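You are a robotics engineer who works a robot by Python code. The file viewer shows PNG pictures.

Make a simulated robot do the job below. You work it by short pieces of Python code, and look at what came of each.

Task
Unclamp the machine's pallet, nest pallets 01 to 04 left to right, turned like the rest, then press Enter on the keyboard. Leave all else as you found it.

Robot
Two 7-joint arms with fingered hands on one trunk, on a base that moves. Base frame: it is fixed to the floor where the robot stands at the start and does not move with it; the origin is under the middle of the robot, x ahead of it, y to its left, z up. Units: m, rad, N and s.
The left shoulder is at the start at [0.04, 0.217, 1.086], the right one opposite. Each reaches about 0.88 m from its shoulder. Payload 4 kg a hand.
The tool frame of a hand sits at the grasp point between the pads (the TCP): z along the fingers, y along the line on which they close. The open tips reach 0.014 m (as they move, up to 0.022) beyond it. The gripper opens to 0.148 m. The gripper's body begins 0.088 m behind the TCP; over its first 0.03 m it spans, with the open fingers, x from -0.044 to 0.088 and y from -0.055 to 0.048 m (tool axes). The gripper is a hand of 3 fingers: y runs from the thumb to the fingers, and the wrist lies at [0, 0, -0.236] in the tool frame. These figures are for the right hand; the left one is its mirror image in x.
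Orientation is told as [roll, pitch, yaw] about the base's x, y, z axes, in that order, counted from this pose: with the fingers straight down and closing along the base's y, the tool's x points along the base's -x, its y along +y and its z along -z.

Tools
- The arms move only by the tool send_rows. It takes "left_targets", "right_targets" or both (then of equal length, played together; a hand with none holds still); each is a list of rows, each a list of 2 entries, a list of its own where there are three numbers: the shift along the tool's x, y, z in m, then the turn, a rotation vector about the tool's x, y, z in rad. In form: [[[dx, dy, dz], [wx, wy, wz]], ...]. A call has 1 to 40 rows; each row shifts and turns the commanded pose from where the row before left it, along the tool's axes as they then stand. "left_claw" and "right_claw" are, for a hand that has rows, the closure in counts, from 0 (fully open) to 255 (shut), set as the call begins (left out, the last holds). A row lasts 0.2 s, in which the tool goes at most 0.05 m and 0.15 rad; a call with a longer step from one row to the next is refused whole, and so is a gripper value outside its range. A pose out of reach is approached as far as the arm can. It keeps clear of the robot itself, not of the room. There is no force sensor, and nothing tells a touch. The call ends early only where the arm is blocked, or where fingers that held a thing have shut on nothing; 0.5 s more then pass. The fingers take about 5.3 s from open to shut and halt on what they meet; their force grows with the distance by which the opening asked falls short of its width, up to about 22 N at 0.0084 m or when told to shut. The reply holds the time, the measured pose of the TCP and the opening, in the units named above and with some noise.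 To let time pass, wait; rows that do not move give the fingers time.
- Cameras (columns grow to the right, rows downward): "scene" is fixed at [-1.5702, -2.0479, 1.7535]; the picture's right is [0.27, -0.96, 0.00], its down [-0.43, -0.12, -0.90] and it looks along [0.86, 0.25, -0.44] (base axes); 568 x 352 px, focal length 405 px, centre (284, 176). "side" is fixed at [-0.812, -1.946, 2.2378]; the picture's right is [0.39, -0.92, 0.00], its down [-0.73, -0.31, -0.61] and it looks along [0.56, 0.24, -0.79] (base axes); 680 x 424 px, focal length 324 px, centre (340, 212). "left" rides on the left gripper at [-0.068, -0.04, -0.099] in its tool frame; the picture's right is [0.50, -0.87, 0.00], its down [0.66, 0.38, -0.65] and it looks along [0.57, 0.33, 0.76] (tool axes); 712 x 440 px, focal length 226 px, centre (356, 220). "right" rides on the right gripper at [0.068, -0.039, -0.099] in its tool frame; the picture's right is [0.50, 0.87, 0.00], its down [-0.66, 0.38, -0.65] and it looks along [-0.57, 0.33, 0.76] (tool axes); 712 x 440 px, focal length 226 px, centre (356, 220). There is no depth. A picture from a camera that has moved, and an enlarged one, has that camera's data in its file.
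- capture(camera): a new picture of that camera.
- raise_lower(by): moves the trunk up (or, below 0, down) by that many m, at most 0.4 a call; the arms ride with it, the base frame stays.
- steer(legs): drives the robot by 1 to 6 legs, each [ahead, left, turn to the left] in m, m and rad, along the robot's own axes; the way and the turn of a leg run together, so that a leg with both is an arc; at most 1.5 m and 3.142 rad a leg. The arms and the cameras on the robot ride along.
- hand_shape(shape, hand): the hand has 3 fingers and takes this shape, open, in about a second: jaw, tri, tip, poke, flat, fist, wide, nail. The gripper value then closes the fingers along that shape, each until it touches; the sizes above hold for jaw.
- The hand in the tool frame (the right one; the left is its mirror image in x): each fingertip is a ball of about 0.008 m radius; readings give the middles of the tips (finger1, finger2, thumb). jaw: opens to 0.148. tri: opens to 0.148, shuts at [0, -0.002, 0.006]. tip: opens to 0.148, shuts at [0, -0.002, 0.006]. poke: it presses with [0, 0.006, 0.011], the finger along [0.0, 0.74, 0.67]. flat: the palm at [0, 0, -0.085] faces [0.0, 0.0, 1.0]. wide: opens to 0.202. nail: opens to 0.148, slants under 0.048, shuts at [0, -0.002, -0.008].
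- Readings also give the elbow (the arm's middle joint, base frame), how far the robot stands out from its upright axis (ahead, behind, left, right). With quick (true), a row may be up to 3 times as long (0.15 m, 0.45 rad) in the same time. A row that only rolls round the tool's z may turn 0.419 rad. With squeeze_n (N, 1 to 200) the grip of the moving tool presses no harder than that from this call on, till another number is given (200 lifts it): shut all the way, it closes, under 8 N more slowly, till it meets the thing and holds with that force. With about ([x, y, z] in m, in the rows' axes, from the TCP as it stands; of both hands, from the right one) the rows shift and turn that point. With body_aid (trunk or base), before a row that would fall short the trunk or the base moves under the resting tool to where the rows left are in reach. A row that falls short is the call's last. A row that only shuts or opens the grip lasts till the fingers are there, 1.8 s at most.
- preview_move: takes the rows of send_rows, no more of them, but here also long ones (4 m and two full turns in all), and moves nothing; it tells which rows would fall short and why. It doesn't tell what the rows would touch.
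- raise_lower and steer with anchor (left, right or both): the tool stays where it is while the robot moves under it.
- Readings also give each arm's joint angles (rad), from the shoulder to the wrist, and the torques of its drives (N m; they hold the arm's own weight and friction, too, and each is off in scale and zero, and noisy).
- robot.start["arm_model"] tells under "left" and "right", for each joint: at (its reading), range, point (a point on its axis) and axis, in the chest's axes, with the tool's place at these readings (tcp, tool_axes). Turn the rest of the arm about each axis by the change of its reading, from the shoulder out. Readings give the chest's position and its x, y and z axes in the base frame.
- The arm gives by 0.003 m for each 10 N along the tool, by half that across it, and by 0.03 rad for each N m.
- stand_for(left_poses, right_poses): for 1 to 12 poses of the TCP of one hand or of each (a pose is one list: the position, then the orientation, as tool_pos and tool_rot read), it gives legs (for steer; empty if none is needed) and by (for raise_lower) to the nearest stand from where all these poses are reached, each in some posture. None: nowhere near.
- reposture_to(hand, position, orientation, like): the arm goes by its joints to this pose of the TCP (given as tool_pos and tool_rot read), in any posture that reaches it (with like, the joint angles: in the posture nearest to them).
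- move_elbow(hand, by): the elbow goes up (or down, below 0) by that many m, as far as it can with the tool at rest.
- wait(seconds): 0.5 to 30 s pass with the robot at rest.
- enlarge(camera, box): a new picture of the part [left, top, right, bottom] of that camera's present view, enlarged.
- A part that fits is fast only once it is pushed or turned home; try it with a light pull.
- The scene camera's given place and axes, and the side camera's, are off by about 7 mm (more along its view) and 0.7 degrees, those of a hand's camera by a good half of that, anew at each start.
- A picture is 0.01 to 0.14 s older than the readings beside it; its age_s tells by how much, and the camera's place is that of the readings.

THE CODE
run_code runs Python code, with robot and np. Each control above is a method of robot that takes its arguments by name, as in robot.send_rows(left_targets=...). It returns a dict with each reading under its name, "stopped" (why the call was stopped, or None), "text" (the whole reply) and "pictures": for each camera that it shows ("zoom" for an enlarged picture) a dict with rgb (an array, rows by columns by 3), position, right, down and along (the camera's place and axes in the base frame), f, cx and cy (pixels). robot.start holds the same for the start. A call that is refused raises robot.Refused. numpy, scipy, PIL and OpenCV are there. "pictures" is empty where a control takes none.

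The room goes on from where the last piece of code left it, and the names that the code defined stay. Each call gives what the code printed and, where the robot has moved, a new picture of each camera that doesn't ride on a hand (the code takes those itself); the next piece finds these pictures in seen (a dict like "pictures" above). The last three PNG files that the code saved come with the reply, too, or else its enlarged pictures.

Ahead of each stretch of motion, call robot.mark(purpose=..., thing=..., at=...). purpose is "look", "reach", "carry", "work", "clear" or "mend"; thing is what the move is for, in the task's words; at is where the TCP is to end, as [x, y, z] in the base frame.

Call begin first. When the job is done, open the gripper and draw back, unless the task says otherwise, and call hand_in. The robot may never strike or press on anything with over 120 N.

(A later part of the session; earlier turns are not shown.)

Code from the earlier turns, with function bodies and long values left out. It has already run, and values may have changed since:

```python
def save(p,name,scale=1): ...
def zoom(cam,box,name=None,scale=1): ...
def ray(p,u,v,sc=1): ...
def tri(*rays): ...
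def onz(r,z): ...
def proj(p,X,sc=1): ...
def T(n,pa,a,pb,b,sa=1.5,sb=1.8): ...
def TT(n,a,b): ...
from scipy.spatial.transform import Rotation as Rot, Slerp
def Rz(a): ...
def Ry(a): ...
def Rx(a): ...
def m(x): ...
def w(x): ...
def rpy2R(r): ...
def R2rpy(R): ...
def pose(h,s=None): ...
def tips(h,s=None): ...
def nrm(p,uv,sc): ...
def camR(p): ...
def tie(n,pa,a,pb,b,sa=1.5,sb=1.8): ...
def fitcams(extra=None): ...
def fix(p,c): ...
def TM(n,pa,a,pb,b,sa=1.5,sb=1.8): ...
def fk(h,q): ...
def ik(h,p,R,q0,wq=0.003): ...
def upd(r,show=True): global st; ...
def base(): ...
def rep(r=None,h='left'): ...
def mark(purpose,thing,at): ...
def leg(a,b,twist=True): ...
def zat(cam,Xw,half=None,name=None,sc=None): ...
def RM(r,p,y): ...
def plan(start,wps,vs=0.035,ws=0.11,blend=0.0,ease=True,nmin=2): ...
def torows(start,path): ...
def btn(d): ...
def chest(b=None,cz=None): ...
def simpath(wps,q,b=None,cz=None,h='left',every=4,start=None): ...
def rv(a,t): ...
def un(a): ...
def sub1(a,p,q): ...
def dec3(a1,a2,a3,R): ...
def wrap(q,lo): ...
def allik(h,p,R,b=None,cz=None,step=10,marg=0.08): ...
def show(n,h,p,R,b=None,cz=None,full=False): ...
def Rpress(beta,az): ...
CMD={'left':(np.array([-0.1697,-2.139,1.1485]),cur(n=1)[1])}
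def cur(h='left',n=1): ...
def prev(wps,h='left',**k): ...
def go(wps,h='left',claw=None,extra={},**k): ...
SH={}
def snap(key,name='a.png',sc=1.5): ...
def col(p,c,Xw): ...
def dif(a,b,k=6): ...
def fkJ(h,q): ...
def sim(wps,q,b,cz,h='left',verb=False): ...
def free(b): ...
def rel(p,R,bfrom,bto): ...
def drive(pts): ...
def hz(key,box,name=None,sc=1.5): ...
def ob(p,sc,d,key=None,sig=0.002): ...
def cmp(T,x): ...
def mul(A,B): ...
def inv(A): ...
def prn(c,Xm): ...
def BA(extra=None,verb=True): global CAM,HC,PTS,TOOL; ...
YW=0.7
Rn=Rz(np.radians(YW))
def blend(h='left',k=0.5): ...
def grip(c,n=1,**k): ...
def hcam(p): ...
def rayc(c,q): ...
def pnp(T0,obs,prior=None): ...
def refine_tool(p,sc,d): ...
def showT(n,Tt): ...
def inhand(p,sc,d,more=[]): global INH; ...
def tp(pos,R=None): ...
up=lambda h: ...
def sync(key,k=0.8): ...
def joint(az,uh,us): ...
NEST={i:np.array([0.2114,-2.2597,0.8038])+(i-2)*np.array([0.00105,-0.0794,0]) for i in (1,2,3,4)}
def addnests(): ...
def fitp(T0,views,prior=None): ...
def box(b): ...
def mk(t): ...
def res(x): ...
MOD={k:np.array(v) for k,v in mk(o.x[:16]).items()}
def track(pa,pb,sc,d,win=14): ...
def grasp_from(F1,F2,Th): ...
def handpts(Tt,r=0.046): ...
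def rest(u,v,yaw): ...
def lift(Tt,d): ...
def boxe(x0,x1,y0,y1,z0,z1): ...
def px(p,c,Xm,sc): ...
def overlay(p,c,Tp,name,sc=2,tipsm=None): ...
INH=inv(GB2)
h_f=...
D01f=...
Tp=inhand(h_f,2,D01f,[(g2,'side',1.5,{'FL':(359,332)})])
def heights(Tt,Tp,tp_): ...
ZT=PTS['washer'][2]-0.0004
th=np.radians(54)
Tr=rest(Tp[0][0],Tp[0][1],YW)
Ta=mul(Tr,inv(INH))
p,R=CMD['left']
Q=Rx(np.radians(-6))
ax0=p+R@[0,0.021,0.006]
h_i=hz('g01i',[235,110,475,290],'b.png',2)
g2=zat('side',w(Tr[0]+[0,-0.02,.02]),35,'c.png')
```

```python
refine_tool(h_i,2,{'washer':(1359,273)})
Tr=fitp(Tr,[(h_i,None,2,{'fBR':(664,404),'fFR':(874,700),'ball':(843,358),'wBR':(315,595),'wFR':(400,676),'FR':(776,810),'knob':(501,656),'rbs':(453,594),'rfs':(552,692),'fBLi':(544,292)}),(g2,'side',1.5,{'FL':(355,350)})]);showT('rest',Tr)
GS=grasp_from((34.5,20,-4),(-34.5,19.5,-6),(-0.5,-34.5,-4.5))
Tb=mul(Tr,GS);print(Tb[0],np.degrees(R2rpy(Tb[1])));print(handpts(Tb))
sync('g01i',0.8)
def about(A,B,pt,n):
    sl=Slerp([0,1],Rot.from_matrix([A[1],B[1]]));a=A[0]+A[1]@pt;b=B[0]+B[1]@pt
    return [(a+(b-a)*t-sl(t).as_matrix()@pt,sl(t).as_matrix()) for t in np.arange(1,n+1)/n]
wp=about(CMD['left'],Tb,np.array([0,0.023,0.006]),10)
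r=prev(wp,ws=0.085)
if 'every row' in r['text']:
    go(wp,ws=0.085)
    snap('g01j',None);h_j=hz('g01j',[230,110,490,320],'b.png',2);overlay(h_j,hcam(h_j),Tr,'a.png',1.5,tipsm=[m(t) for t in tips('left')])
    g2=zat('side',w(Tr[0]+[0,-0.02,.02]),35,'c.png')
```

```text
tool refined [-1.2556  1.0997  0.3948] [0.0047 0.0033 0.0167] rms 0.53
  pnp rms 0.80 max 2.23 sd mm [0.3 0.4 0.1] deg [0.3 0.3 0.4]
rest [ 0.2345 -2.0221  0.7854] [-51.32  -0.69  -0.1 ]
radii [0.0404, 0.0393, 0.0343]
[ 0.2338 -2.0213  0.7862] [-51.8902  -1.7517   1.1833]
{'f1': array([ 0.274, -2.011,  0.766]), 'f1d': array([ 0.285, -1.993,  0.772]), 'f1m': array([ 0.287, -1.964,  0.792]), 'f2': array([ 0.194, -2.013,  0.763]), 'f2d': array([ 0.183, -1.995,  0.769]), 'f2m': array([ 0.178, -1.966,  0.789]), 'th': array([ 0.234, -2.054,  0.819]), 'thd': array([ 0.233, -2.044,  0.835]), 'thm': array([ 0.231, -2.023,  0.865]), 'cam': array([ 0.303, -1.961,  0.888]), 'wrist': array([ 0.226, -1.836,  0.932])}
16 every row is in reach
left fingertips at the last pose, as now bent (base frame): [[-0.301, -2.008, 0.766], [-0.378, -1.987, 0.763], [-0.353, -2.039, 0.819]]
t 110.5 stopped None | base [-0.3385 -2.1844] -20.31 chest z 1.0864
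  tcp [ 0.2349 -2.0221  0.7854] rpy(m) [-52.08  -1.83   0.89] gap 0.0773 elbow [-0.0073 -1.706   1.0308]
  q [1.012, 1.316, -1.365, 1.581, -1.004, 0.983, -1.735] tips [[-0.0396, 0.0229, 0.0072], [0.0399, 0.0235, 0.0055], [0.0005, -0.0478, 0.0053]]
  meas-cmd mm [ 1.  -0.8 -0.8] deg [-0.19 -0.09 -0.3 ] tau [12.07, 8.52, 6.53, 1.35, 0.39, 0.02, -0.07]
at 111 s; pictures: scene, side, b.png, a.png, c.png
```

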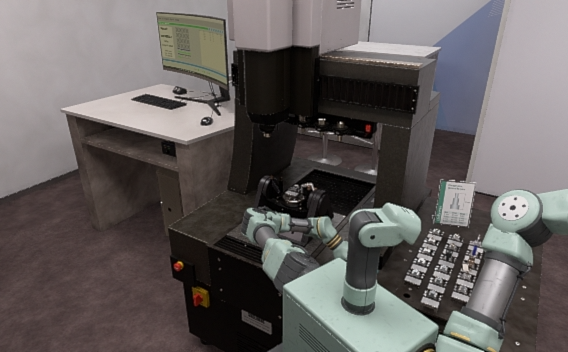

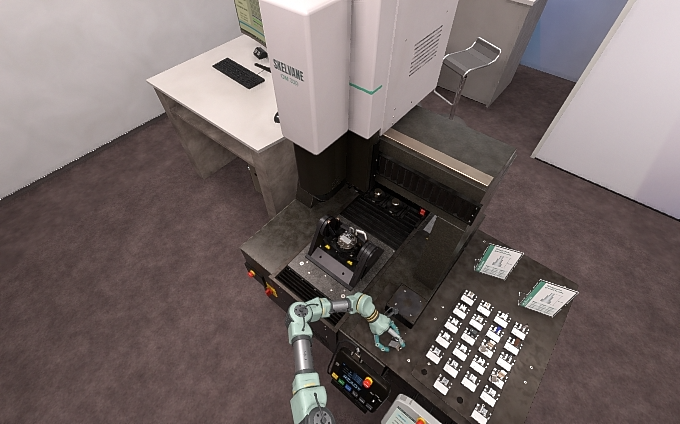

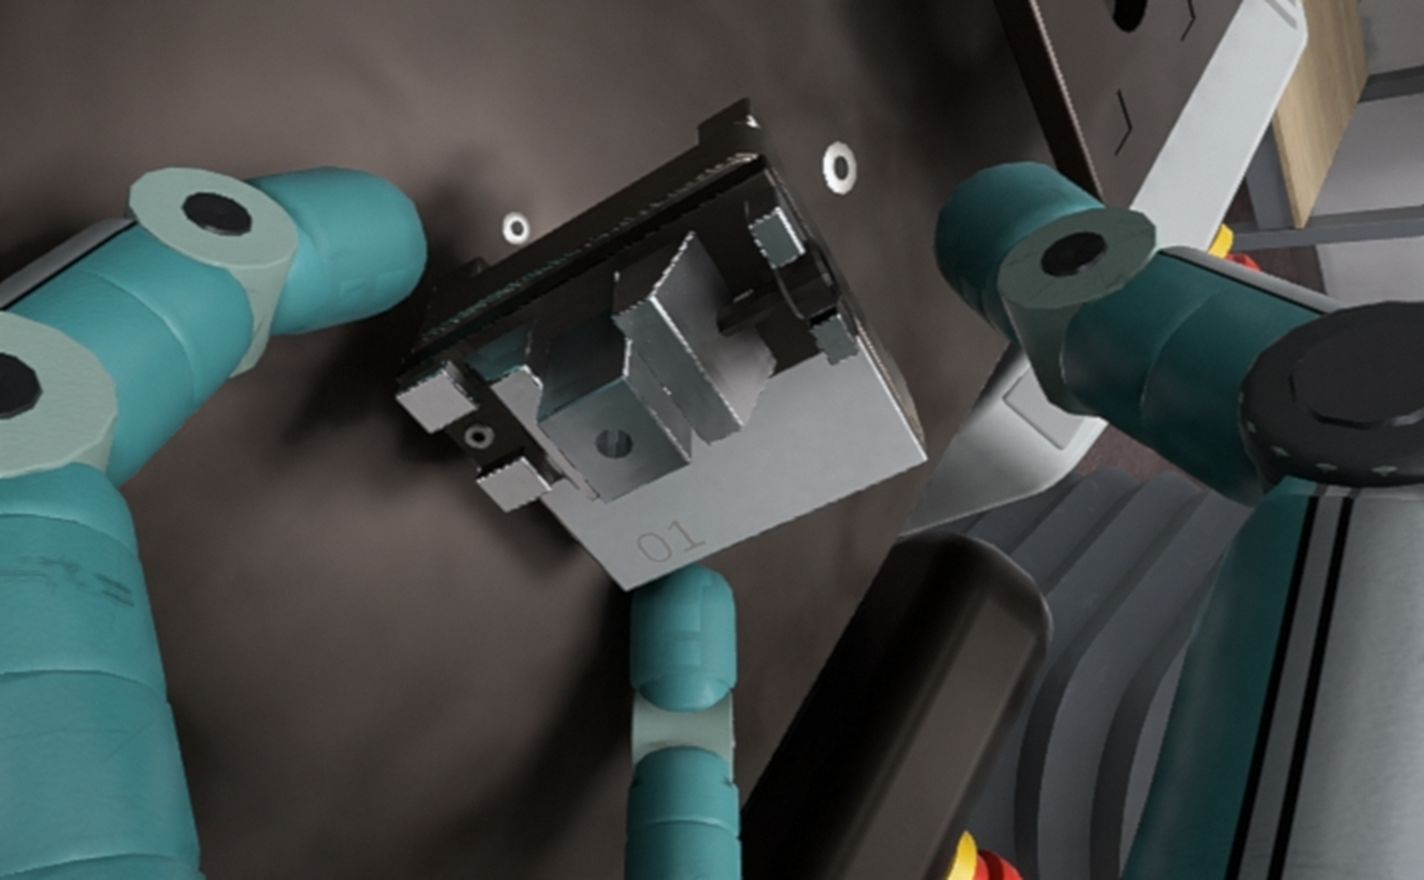

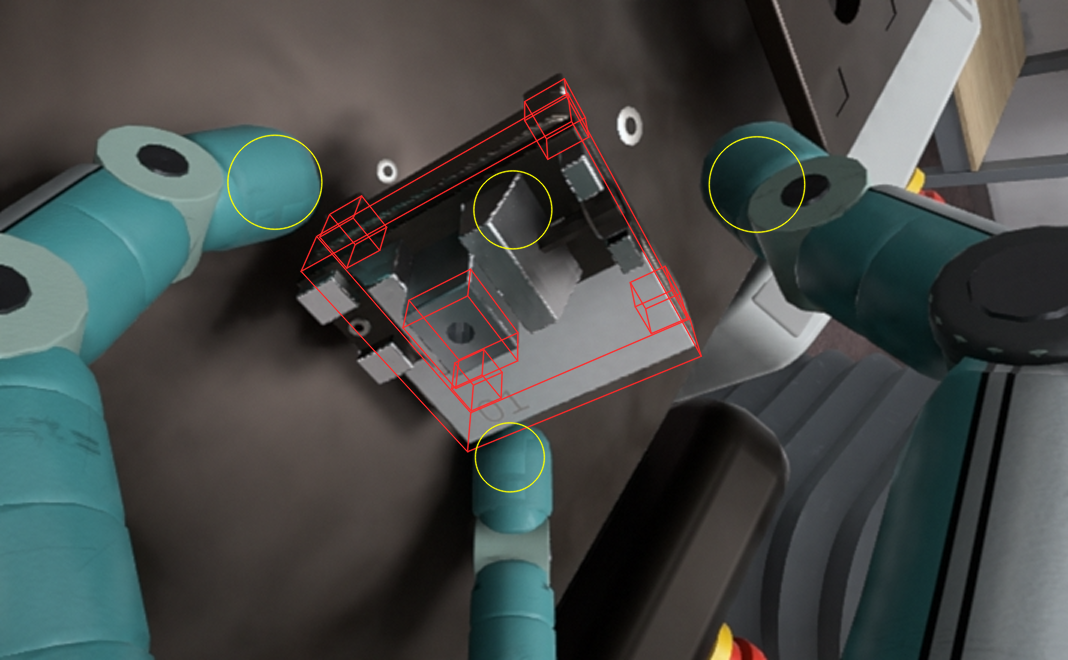

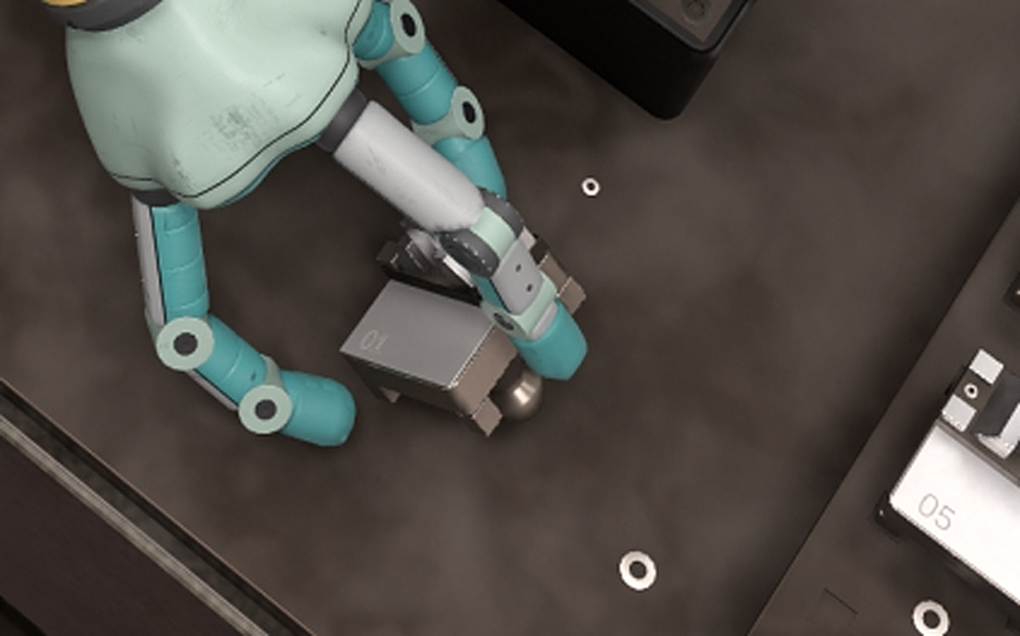

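```python
INH=inv(GS)
D01j={'top':(614,443),'scr':(478,436),'FL':(627,590),'FR':(927,460),'lb':(436,401),'lf':(514,483),'rb':(777,237),'rf':(834,340),'wBL':(540,421),'wBR':(624,376),'wFR':(690,461),'wFL':(606,501)}
Tp=inhand(h_j,2,D01j)
tipz=((SH['g01j']['tips']-INH[0])@INH[1])[:,2]
if (tipz>-0.009).all() and (tipz<-0.002).all():
    r=grip(170,1,squeeze_n=14)
    mark('carry','pallet 01 to the first nest',NEST[1])
    p,R=CMD['left']
    r=go([(p+up(0.015),R)],vs=0.006,ease=False)
    snap('g01k',None);h_k=hz('g01k',[230,110,490,320],'b.png',2)
    g2=zat('side',w(Tr[0]+[0,-0.02,.02]),35,'c.png')
```

```text
pnp rms 0.61 max 1.40 sd mm [0.3 0.2 0.4] deg [0.3 0.3 0.2]
pallet [ 0.2354 -2.0235  0.7848] [-50.71  -0.12  -0.18]
in hand [-0.0005 -0.0004  0.0016] [-178.63   -1.89  179.31]
tips in pallet frame mm [[39.5, 22.7, -4.9], [-40.0, 24.3, -5.8], [-1.4, -47.4, -2.7]]
t 111.9 stopped None | base [-0.3385 -2.1844] -20.31 chest z 1.0864
  tcp [ 0.235  -2.0225  0.7855] rpy(m) [-52.08  -1.83   0.89] gap 0.0568 elbow [-0.0069 -1.7067  1.0319]
  q [1.014, 1.316, -1.365, 1.581, -1.004, 0.981, -1.735] tips [[-0.0334, 0.0173, 0.0053], [0.0321, 0.0159, 0.0056], [0.0003, -0.0324, 0.0053]]
  radii [0.0376 0.0358 0.0324] tau [11.9, 7.99, 5.98, 1.4, 0.62, 0.22, -0.13]
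t 113.1 stopped None | base [-0.3385 -2.1844] -20.31 chest z 1.0864
  tcp [ 0.2326 -2.0218  0.7994] rpy(m) [-51.97  -1.72   1.06] gap 0.0558 elbow [-0.0073 -1.7032  1.0323]
  q [1.038, 1.333, -1.358, 1.607, -1.026, 0.997, -1.698] tips [[-0.0321, 0.0179, 0.0049], [0.0319, 0.0177, 0.0052], [-0.0007, -0.0301, 0.0038]]
  meas-cmd mm [-1.2 -0.5 -1.8] deg [-0.08  0.03 -0.13] tau [13.42, 8.59, 8.27, 1.29, 1.09, 0.21, -0.19]
at 113 s; pictures: scene, side, b.png, c.png
```

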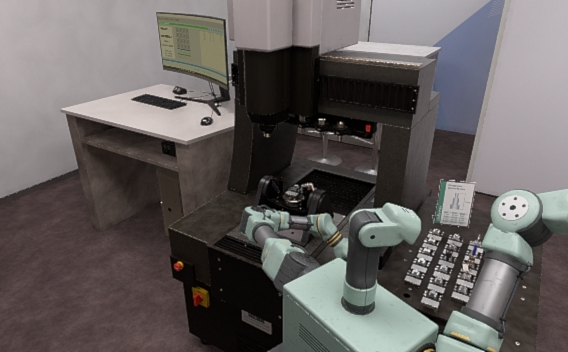

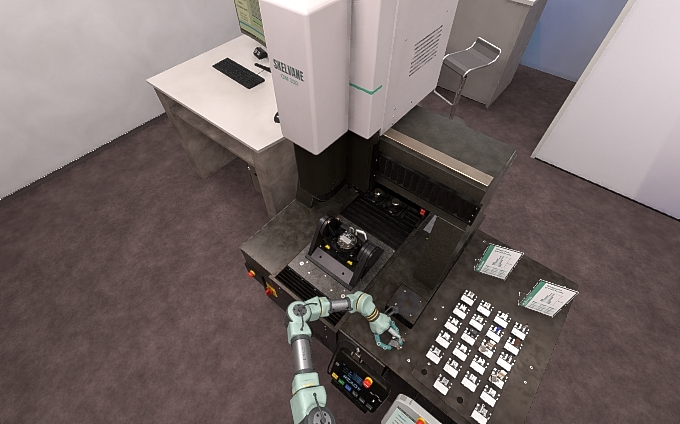

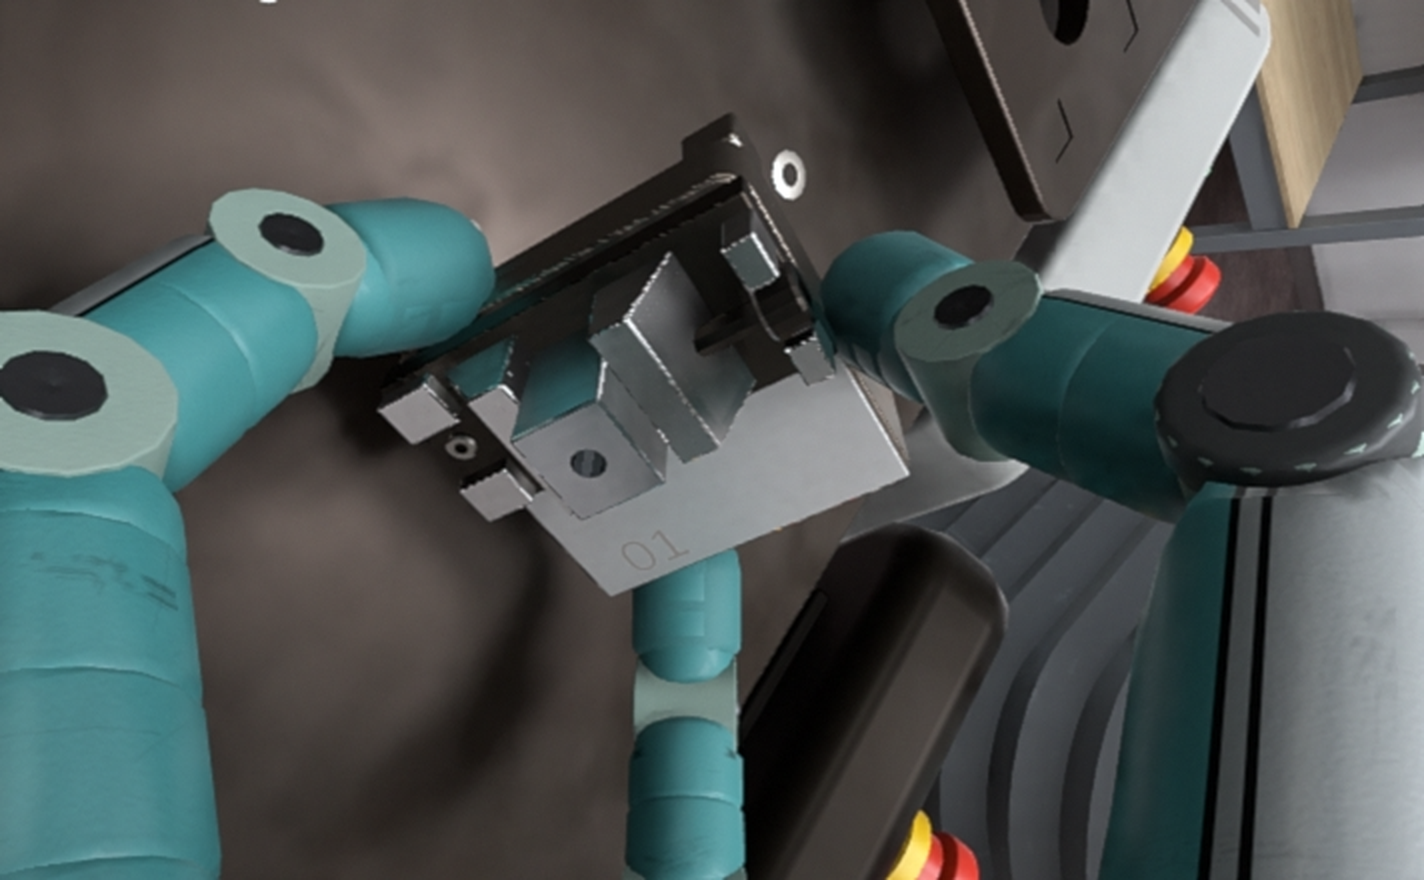

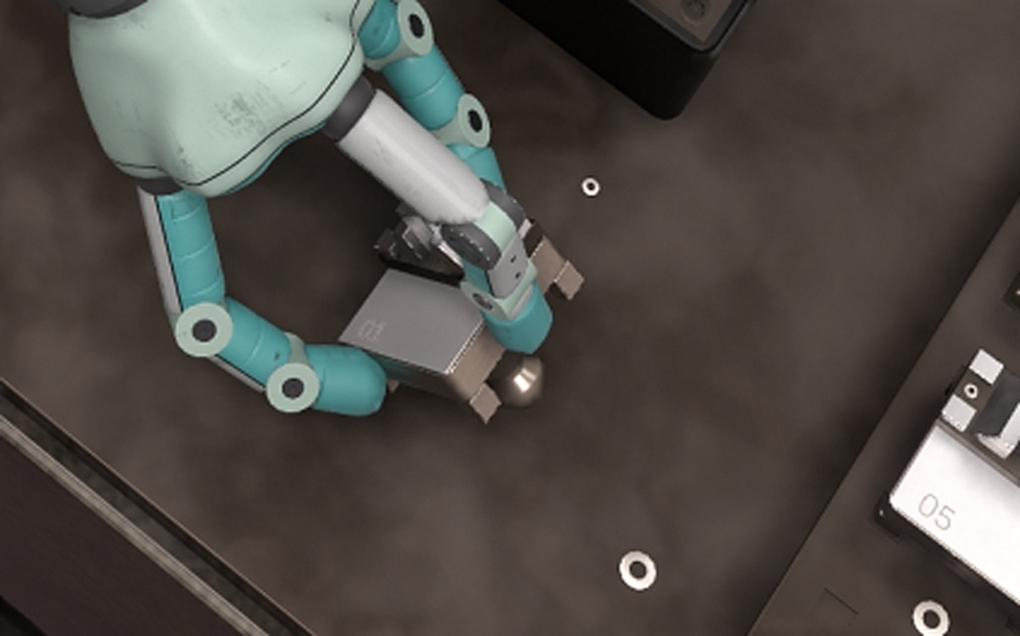

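```python
D01k={'top':(589,463),'scr':(461,446),'FL':(611,596),'FR':(909,474),'lb':(417,413),'lf':(496,494),'rb':(750,261),'rf':(809,361),'wBL':(513,441),'wBR':(600,399),'wFR':(665,481),'wFL':(582,519)}
Tp=inhand(h_k,2,D01k)
blend()
wp=[tp([0.225,-2.06,0.866],Rn@Rx(np.radians(-20))),tp(NEST[1]+up(0.058)),tp(NEST[1]+up(0.038))]
r=prev(wp,vs=0.018,ws=0.08,blend=1.2)
if 'every row' in r['text']:
    go(wp,vs=0.018,ws=0.08,blend=1.2)
    snap('g01l',None);h_l=hz('g01l',[230,110,490,320],'b.png',2)
    g1=zat('scene',w(NEST[1]+[0,0,.02]),35,'c.png');g2=zat('side',w(NEST[1]+[0,0,.02]),35,'a.png')
```

```text
pnp rms 0.75 max 2.25 sd mm [0.3 0.2 0.4] deg [0.3 0.3 0.2]
pallet [ 0.2329 -2.0209  0.7967] [-52.22  -0.46   0.45]
in hand [-0.0002  0.0027  0.001 ] [179.75  -1.25 179.39]
tips in pallet frame mm [[32.1, 14.9, -3.1], [-31.9, 15.4, -4.8], [0.2, -32.8, -2.9]]
17 every row is in reach
left fingertips at the last pose, as now bent (base frame): [[-0.374, -2.146, 0.84], [-0.436, -2.128, 0.839], [-0.418, -2.183, 0.84]]
t 117.7 stopped None | base [-0.3385 -2.1844] -20.31 chest z 1.0876
  tcp [ 0.2113 -2.1837  0.8436] rpy(m) [ 0.06 -1.32 -0.09] gap 0.0552 elbow [ 0.1307 -1.9119  1.1071]
  q [1.648, 0.661, -1.698, 1.74, -2.105, 1.782, -0.695] tips [[-0.0321, 0.0187, 0.0064], [0.0324, 0.0189, 0.0055], [-0.0002, -0.0308, 0.0055]]
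  meas-cmd mm [ 1.2 -0.7  0.1] deg [-0.21 -0.07 -0.17] tau [22.05, -0.64, 7.25, -0.25, 0.06, 0.03, -0.1]
at 118 s; pictures: scene, side, b.png, c.png, a.png
```

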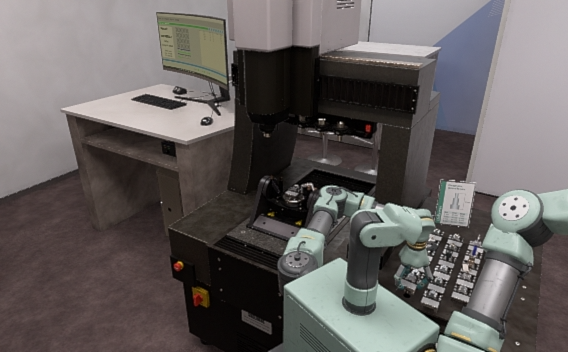

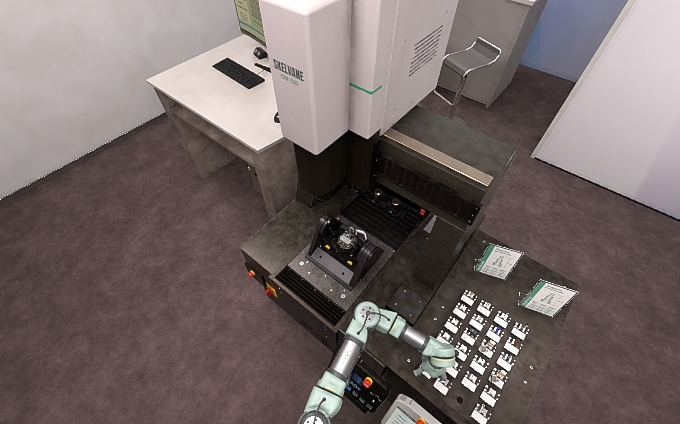

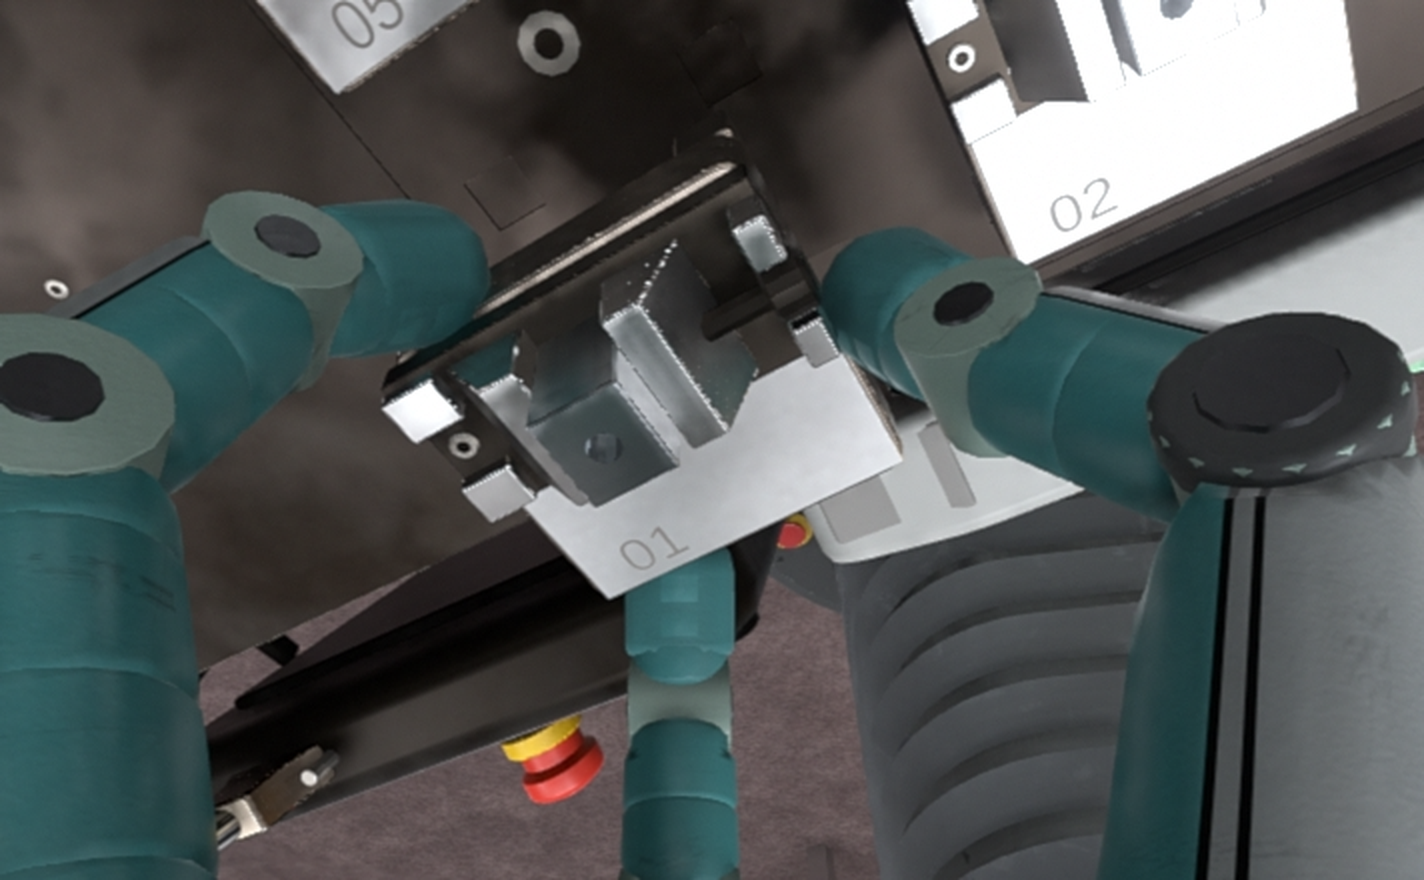

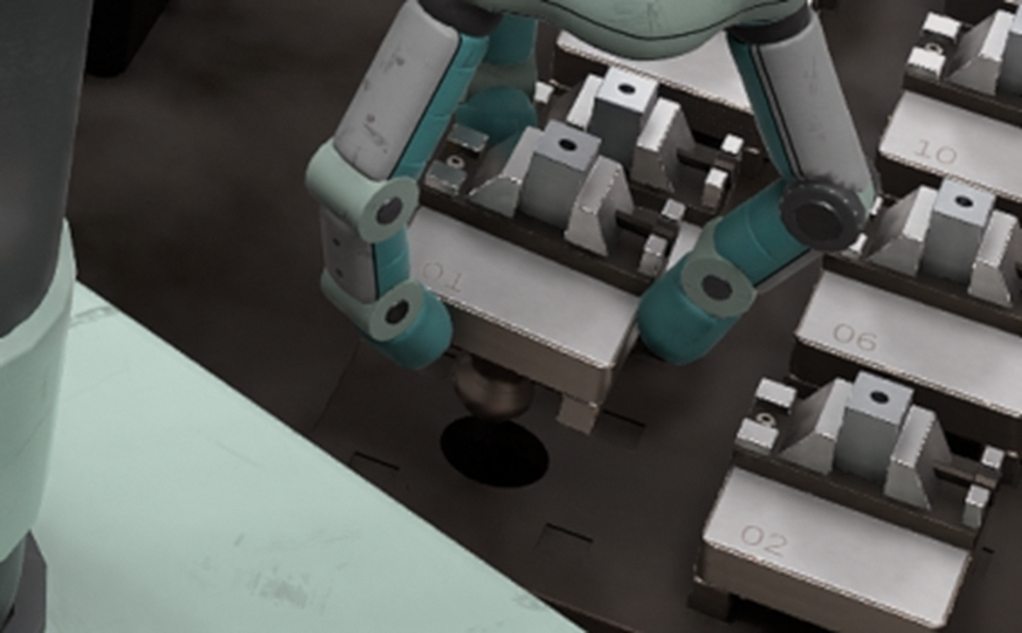

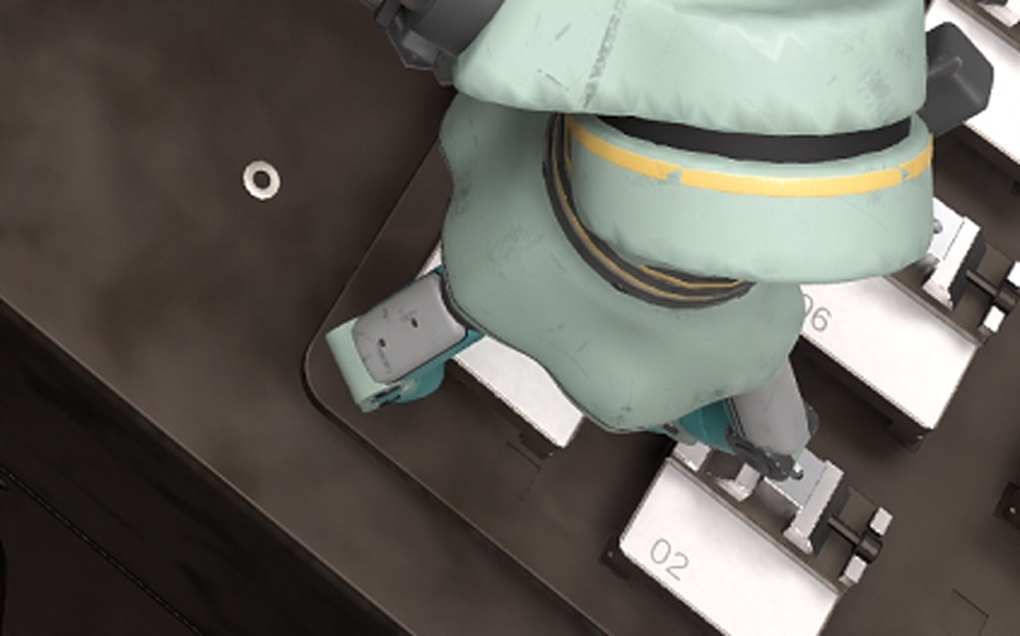

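```python
refine_tool(h_l,2,{'washer1':(549,43),'N1mL':(501,231),'N1oL':(465,182),'N1iL':(546,204),'05FL':(336,92)})
D01l={'top':(603,449),'scr':(464,445),'FL':(609,599),'FR':(902,457),'lb':(420,411),'lf':(499,494),'rb':(759,243),'rf':(817,344),'wBL':(529,427),'wBR':(614,380),'wFR':(679,465),'wFL':(595,507)}
Tp=inhand(h_l,2,D01l,[(g1,'scene',1.8,{'top':(567,144),'scr':(456,162),'FR':(608,368)}),(g2,'side',1.5,{'FR':(566,446)})]);print(NEST[1])
T02=fitp((NEST[2],Rn),[(g1,'scene',1.8,{'top':(879,397),'scr':(766,418),'FL':(705,538),'FR':(943,627)}),(g2,'side',1.5,{'FL':(621,544),'rb':(882,520),'rf':(855,571)}),(h_l,None,2,{'scr':(961,58),'FR':(1357,108),'FL':(1019,263)})]);showT('02',T02)
sync('g01l',0.9)
r=go([tp(NEST[1]+up(0.032)),tp(NEST[1]+up(0.006))],vs=0.009,ws=0.04)
snap('g01m',None);h_m=hz('g01m',[230,110,490,320],'b.png',2)
g1=zat('scene',w(NEST[1]+[0,0,.02]),35,'c.png');g2=zat('side',w(NEST[1]+[0,0,.02]),35,'a.png')
tk=track(h_l,h_m,2,D01l)
```

```text
tool refined [-0.6666  0.7769 -0.1466] [-0.0161  0.0033  0.0127] rms 1.08
  pnp rms 0.70 max 1.40 sd mm [0.2 0.2 0.3] deg [0.4 0.4 0.2]
pallet [ 0.2113 -2.1805  0.8415] [ 4.34 -0.29  0.08]
in hand [-0.0006  0.0024  0.002 ] [-175.73   -1.03  179.82]
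tips in pallet frame mm [[31.6, 15.8, -5.0], [-32.9, 16.2, -5.3], [-0.4, -33.4, -1.0]]
[ 0.2104 -2.1803  0.8045]
  pnp rms 0.61 max 1.73 sd mm [0.2 0.2 0.4] deg [0.6 0.9 0.3]
02 [ 0.2111 -2.2586  0.8041] [-0.17 -1.93  0.32]
t 119.7 stopped None | base [-0.3385 -2.1844] -20.31 chest z 1.0876
  tcp [ 0.2103 -2.1811  0.8124] rpy(m) [-4.01 -1.15  0.66] gap 0.0553 elbow [ 0.1288 -1.8946  1.0783]
  q [1.555, 0.709, -1.663, 1.766, -2.121, 1.674, -0.651] tips [[-0.0321, 0.0187, 0.0064], [0.0324, 0.0189, 0.0055], [-0.0002, -0.0308, 0.0055]]
  meas-cmd mm [ 0.6  1.5 -0.3] deg [ 0.26 -0.1   0.06] tau [20.84, 0.59, 7.03, 1.07, -0.13, 0.0, 0.04]
tracked {'scr': (2.8, 0.8), 'FL': (1.2, 1.6), 'lb': (2.8, 0.8), 'lf': (3.2, 0.8), 'rb': (0.8, -11.2), 'rf': (0.8, -12.0), 'wBR': (6.4, -12.4), 'wFR': (8.8, -10.8), 'wFL': (6.8, -7.2)}
at 120 s; pictures: scene, side, b.png, c.png, a.png
```

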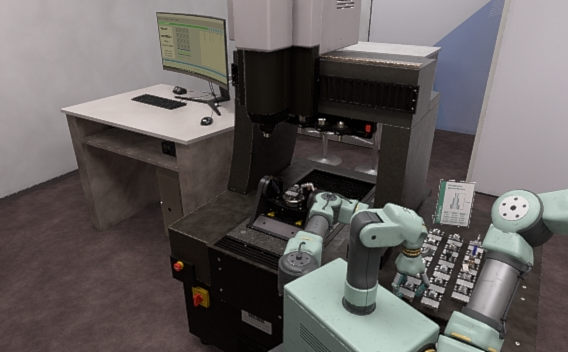

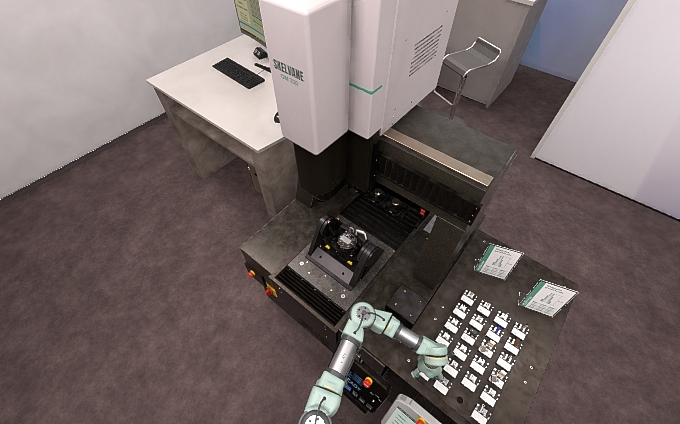

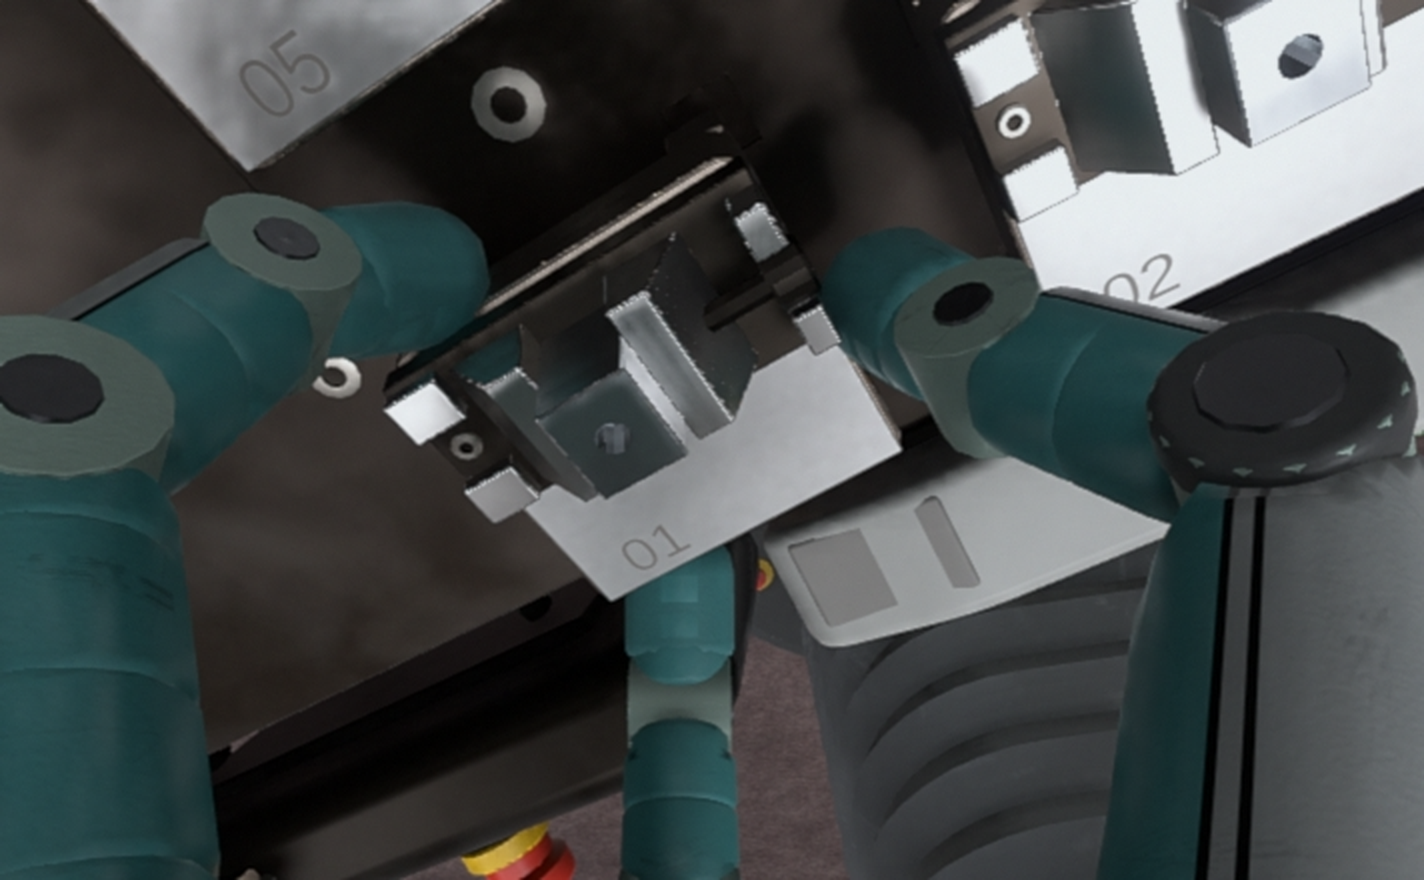

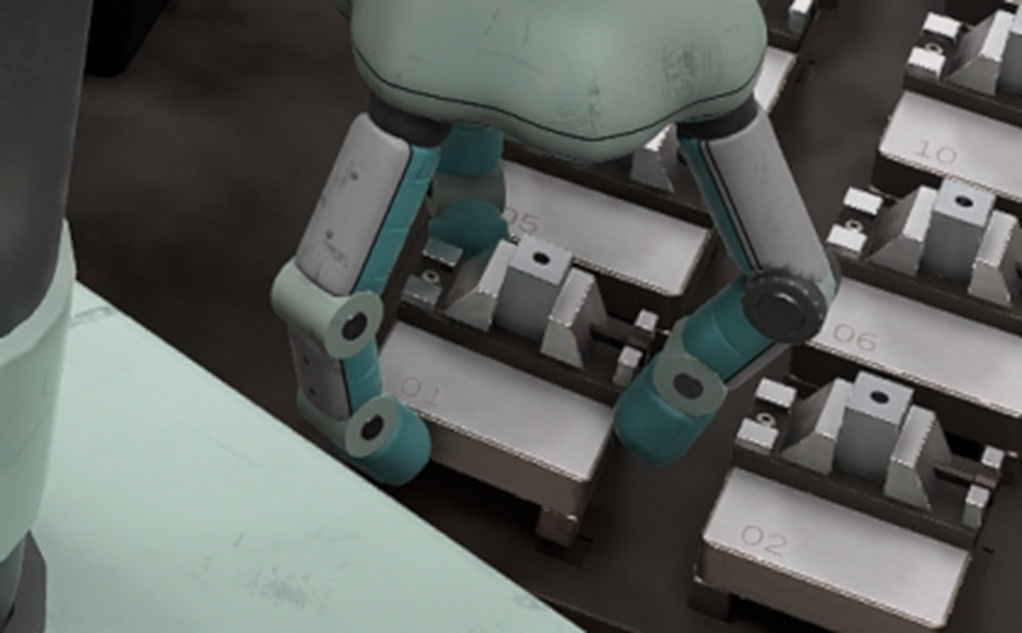

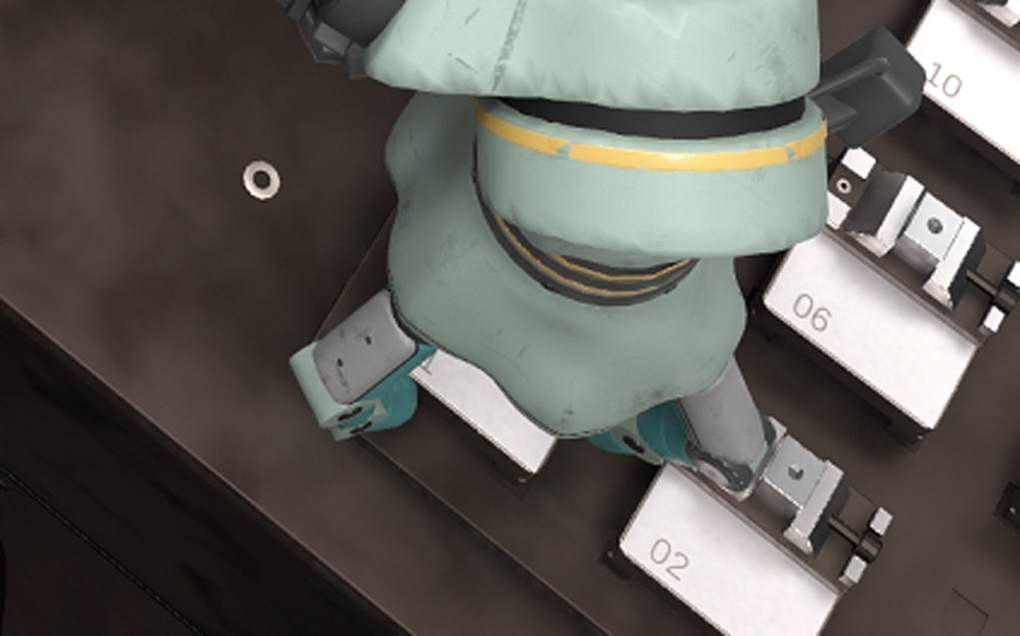

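```python
refine_tool(h_m,2,{'washer1':(508,104),'washer':(338,378),'05FL':(248,169)})
D01m={'top':(612,438),'scr':(466,446),'FL':(610,601),'FR':(901,450),'lb':(423,412),'lf':(502,495),'rb':(760,232),'rf':(818,332),'wBL':(538,420),'wBR':(622,368),'wFR':(688,454),'wFL':(603,499)}
Tp=inhand(h_m,2,D01m,[(g1,'scene',1.8,{'top':(541,258),'scr':(431,276),'FR':(585,481)}),(g2,'side',1.5,{'FR':(536,472)})]);print(NEST[1])
print('feet centre offset mm',(Tp[0]+Tp[1]@[0,0,-.0208]-NEST[1]+up(.0208))*1000)
```

```text
tool refined [-1.2482 -0.9129 -0.832 ] [-0.0064 -0.0047  0.0611] rms 1.32
  pnp rms 0.63 max 1.47 sd mm [0.2 0.2 0.3] deg [0.3 0.3 0.2]
pallet [ 0.2096 -2.1798  0.8087] [3.28 0.27 0.94]
in hand [-0.0005  0.0025  0.0027] [-172.71   -1.39  179.56]
tips in pallet frame mm [[31.8, 15.5, -4.9], [-32.7, 16.1, -5.6], [-0.5, -33.3, 1.5]]
[ 0.2104 -2.1803  0.8045]
feet centre offset mm [-0.8384  1.696   4.2015]
at 120 s; pictures: none, as the robot has not moved
```

```python
sync('g01m',0.9)
r=go([tp(NEST[1]+[-0.0003,-0.0003,0.002],Rn@Rx(np.radians(0.7))),tp(NEST[1]+[-0.0003,-0.0003,-0.0015],Rn@Rx(np.radians(0.7)))],vs=0.002,ws=0.025,ease=False)
snap('g01n',None);h_n=hz('g01n',[230,110,490,320])
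mark('clear','pallet 01',NEST[1]+up(0.08))
r=grip(142,1)
snap('g01o',None);h_o=hz('g01o',[230,110,490,320],'b.png',2)
g1=zat('scene',w(NEST[1]+[0,0,.02]),35,'c.png');g2=zat('side',w(NEST[1]+[0,0,.02]),35,'a.png')
```

```text
t 120.7 stopped None | base [-0.3385 -2.1844] -20.31 chest z 1.0876
  tcp [ 0.2107 -2.1835  0.8085] rpy(m) [-6.93 -1.2   0.66] gap 0.0563 elbow [ 0.1248 -1.8874  1.0687]
  q [1.525, 0.735, -1.639, 1.78, -2.117, 1.627, -0.641] tips [[-0.0321, 0.0187, 0.0064], [0.0324, 0.0189, 0.0055], [-0.0006, -0.0311, 0.0035]]
  meas-cmd mm [ 1.2 -0.8  2.5] deg [-0.36  0.23  0.23] tau [19.82, 0.38, 7.93, 1.21, -0.06, -0.15, 0.0]
t 121.9 stopped None | base [-0.3385 -2.1844] -20.31 chest z 1.0876
  tcp [ 0.2105 -2.1831  0.8081] rpy(m) [-6.82 -1.2   0.77] gap 0.0654 elbow [ 0.1242 -1.8873  1.0694]
  q [1.525, 0.735, -1.639, 1.78, -2.117, 1.625, -0.641] tips [[-0.0352, 0.0215, 0.0052], [0.0357, 0.0198, 0.0058], [0.0, -0.0386, 0.0049]]
  radii [0.0412 0.0408 0.0386] tau [19.02, -0.41, 6.22, 1.15, 0.0, 0.01, -0.15]
at 122 s; pictures: scene, side, b.png, c.png, a.png
```

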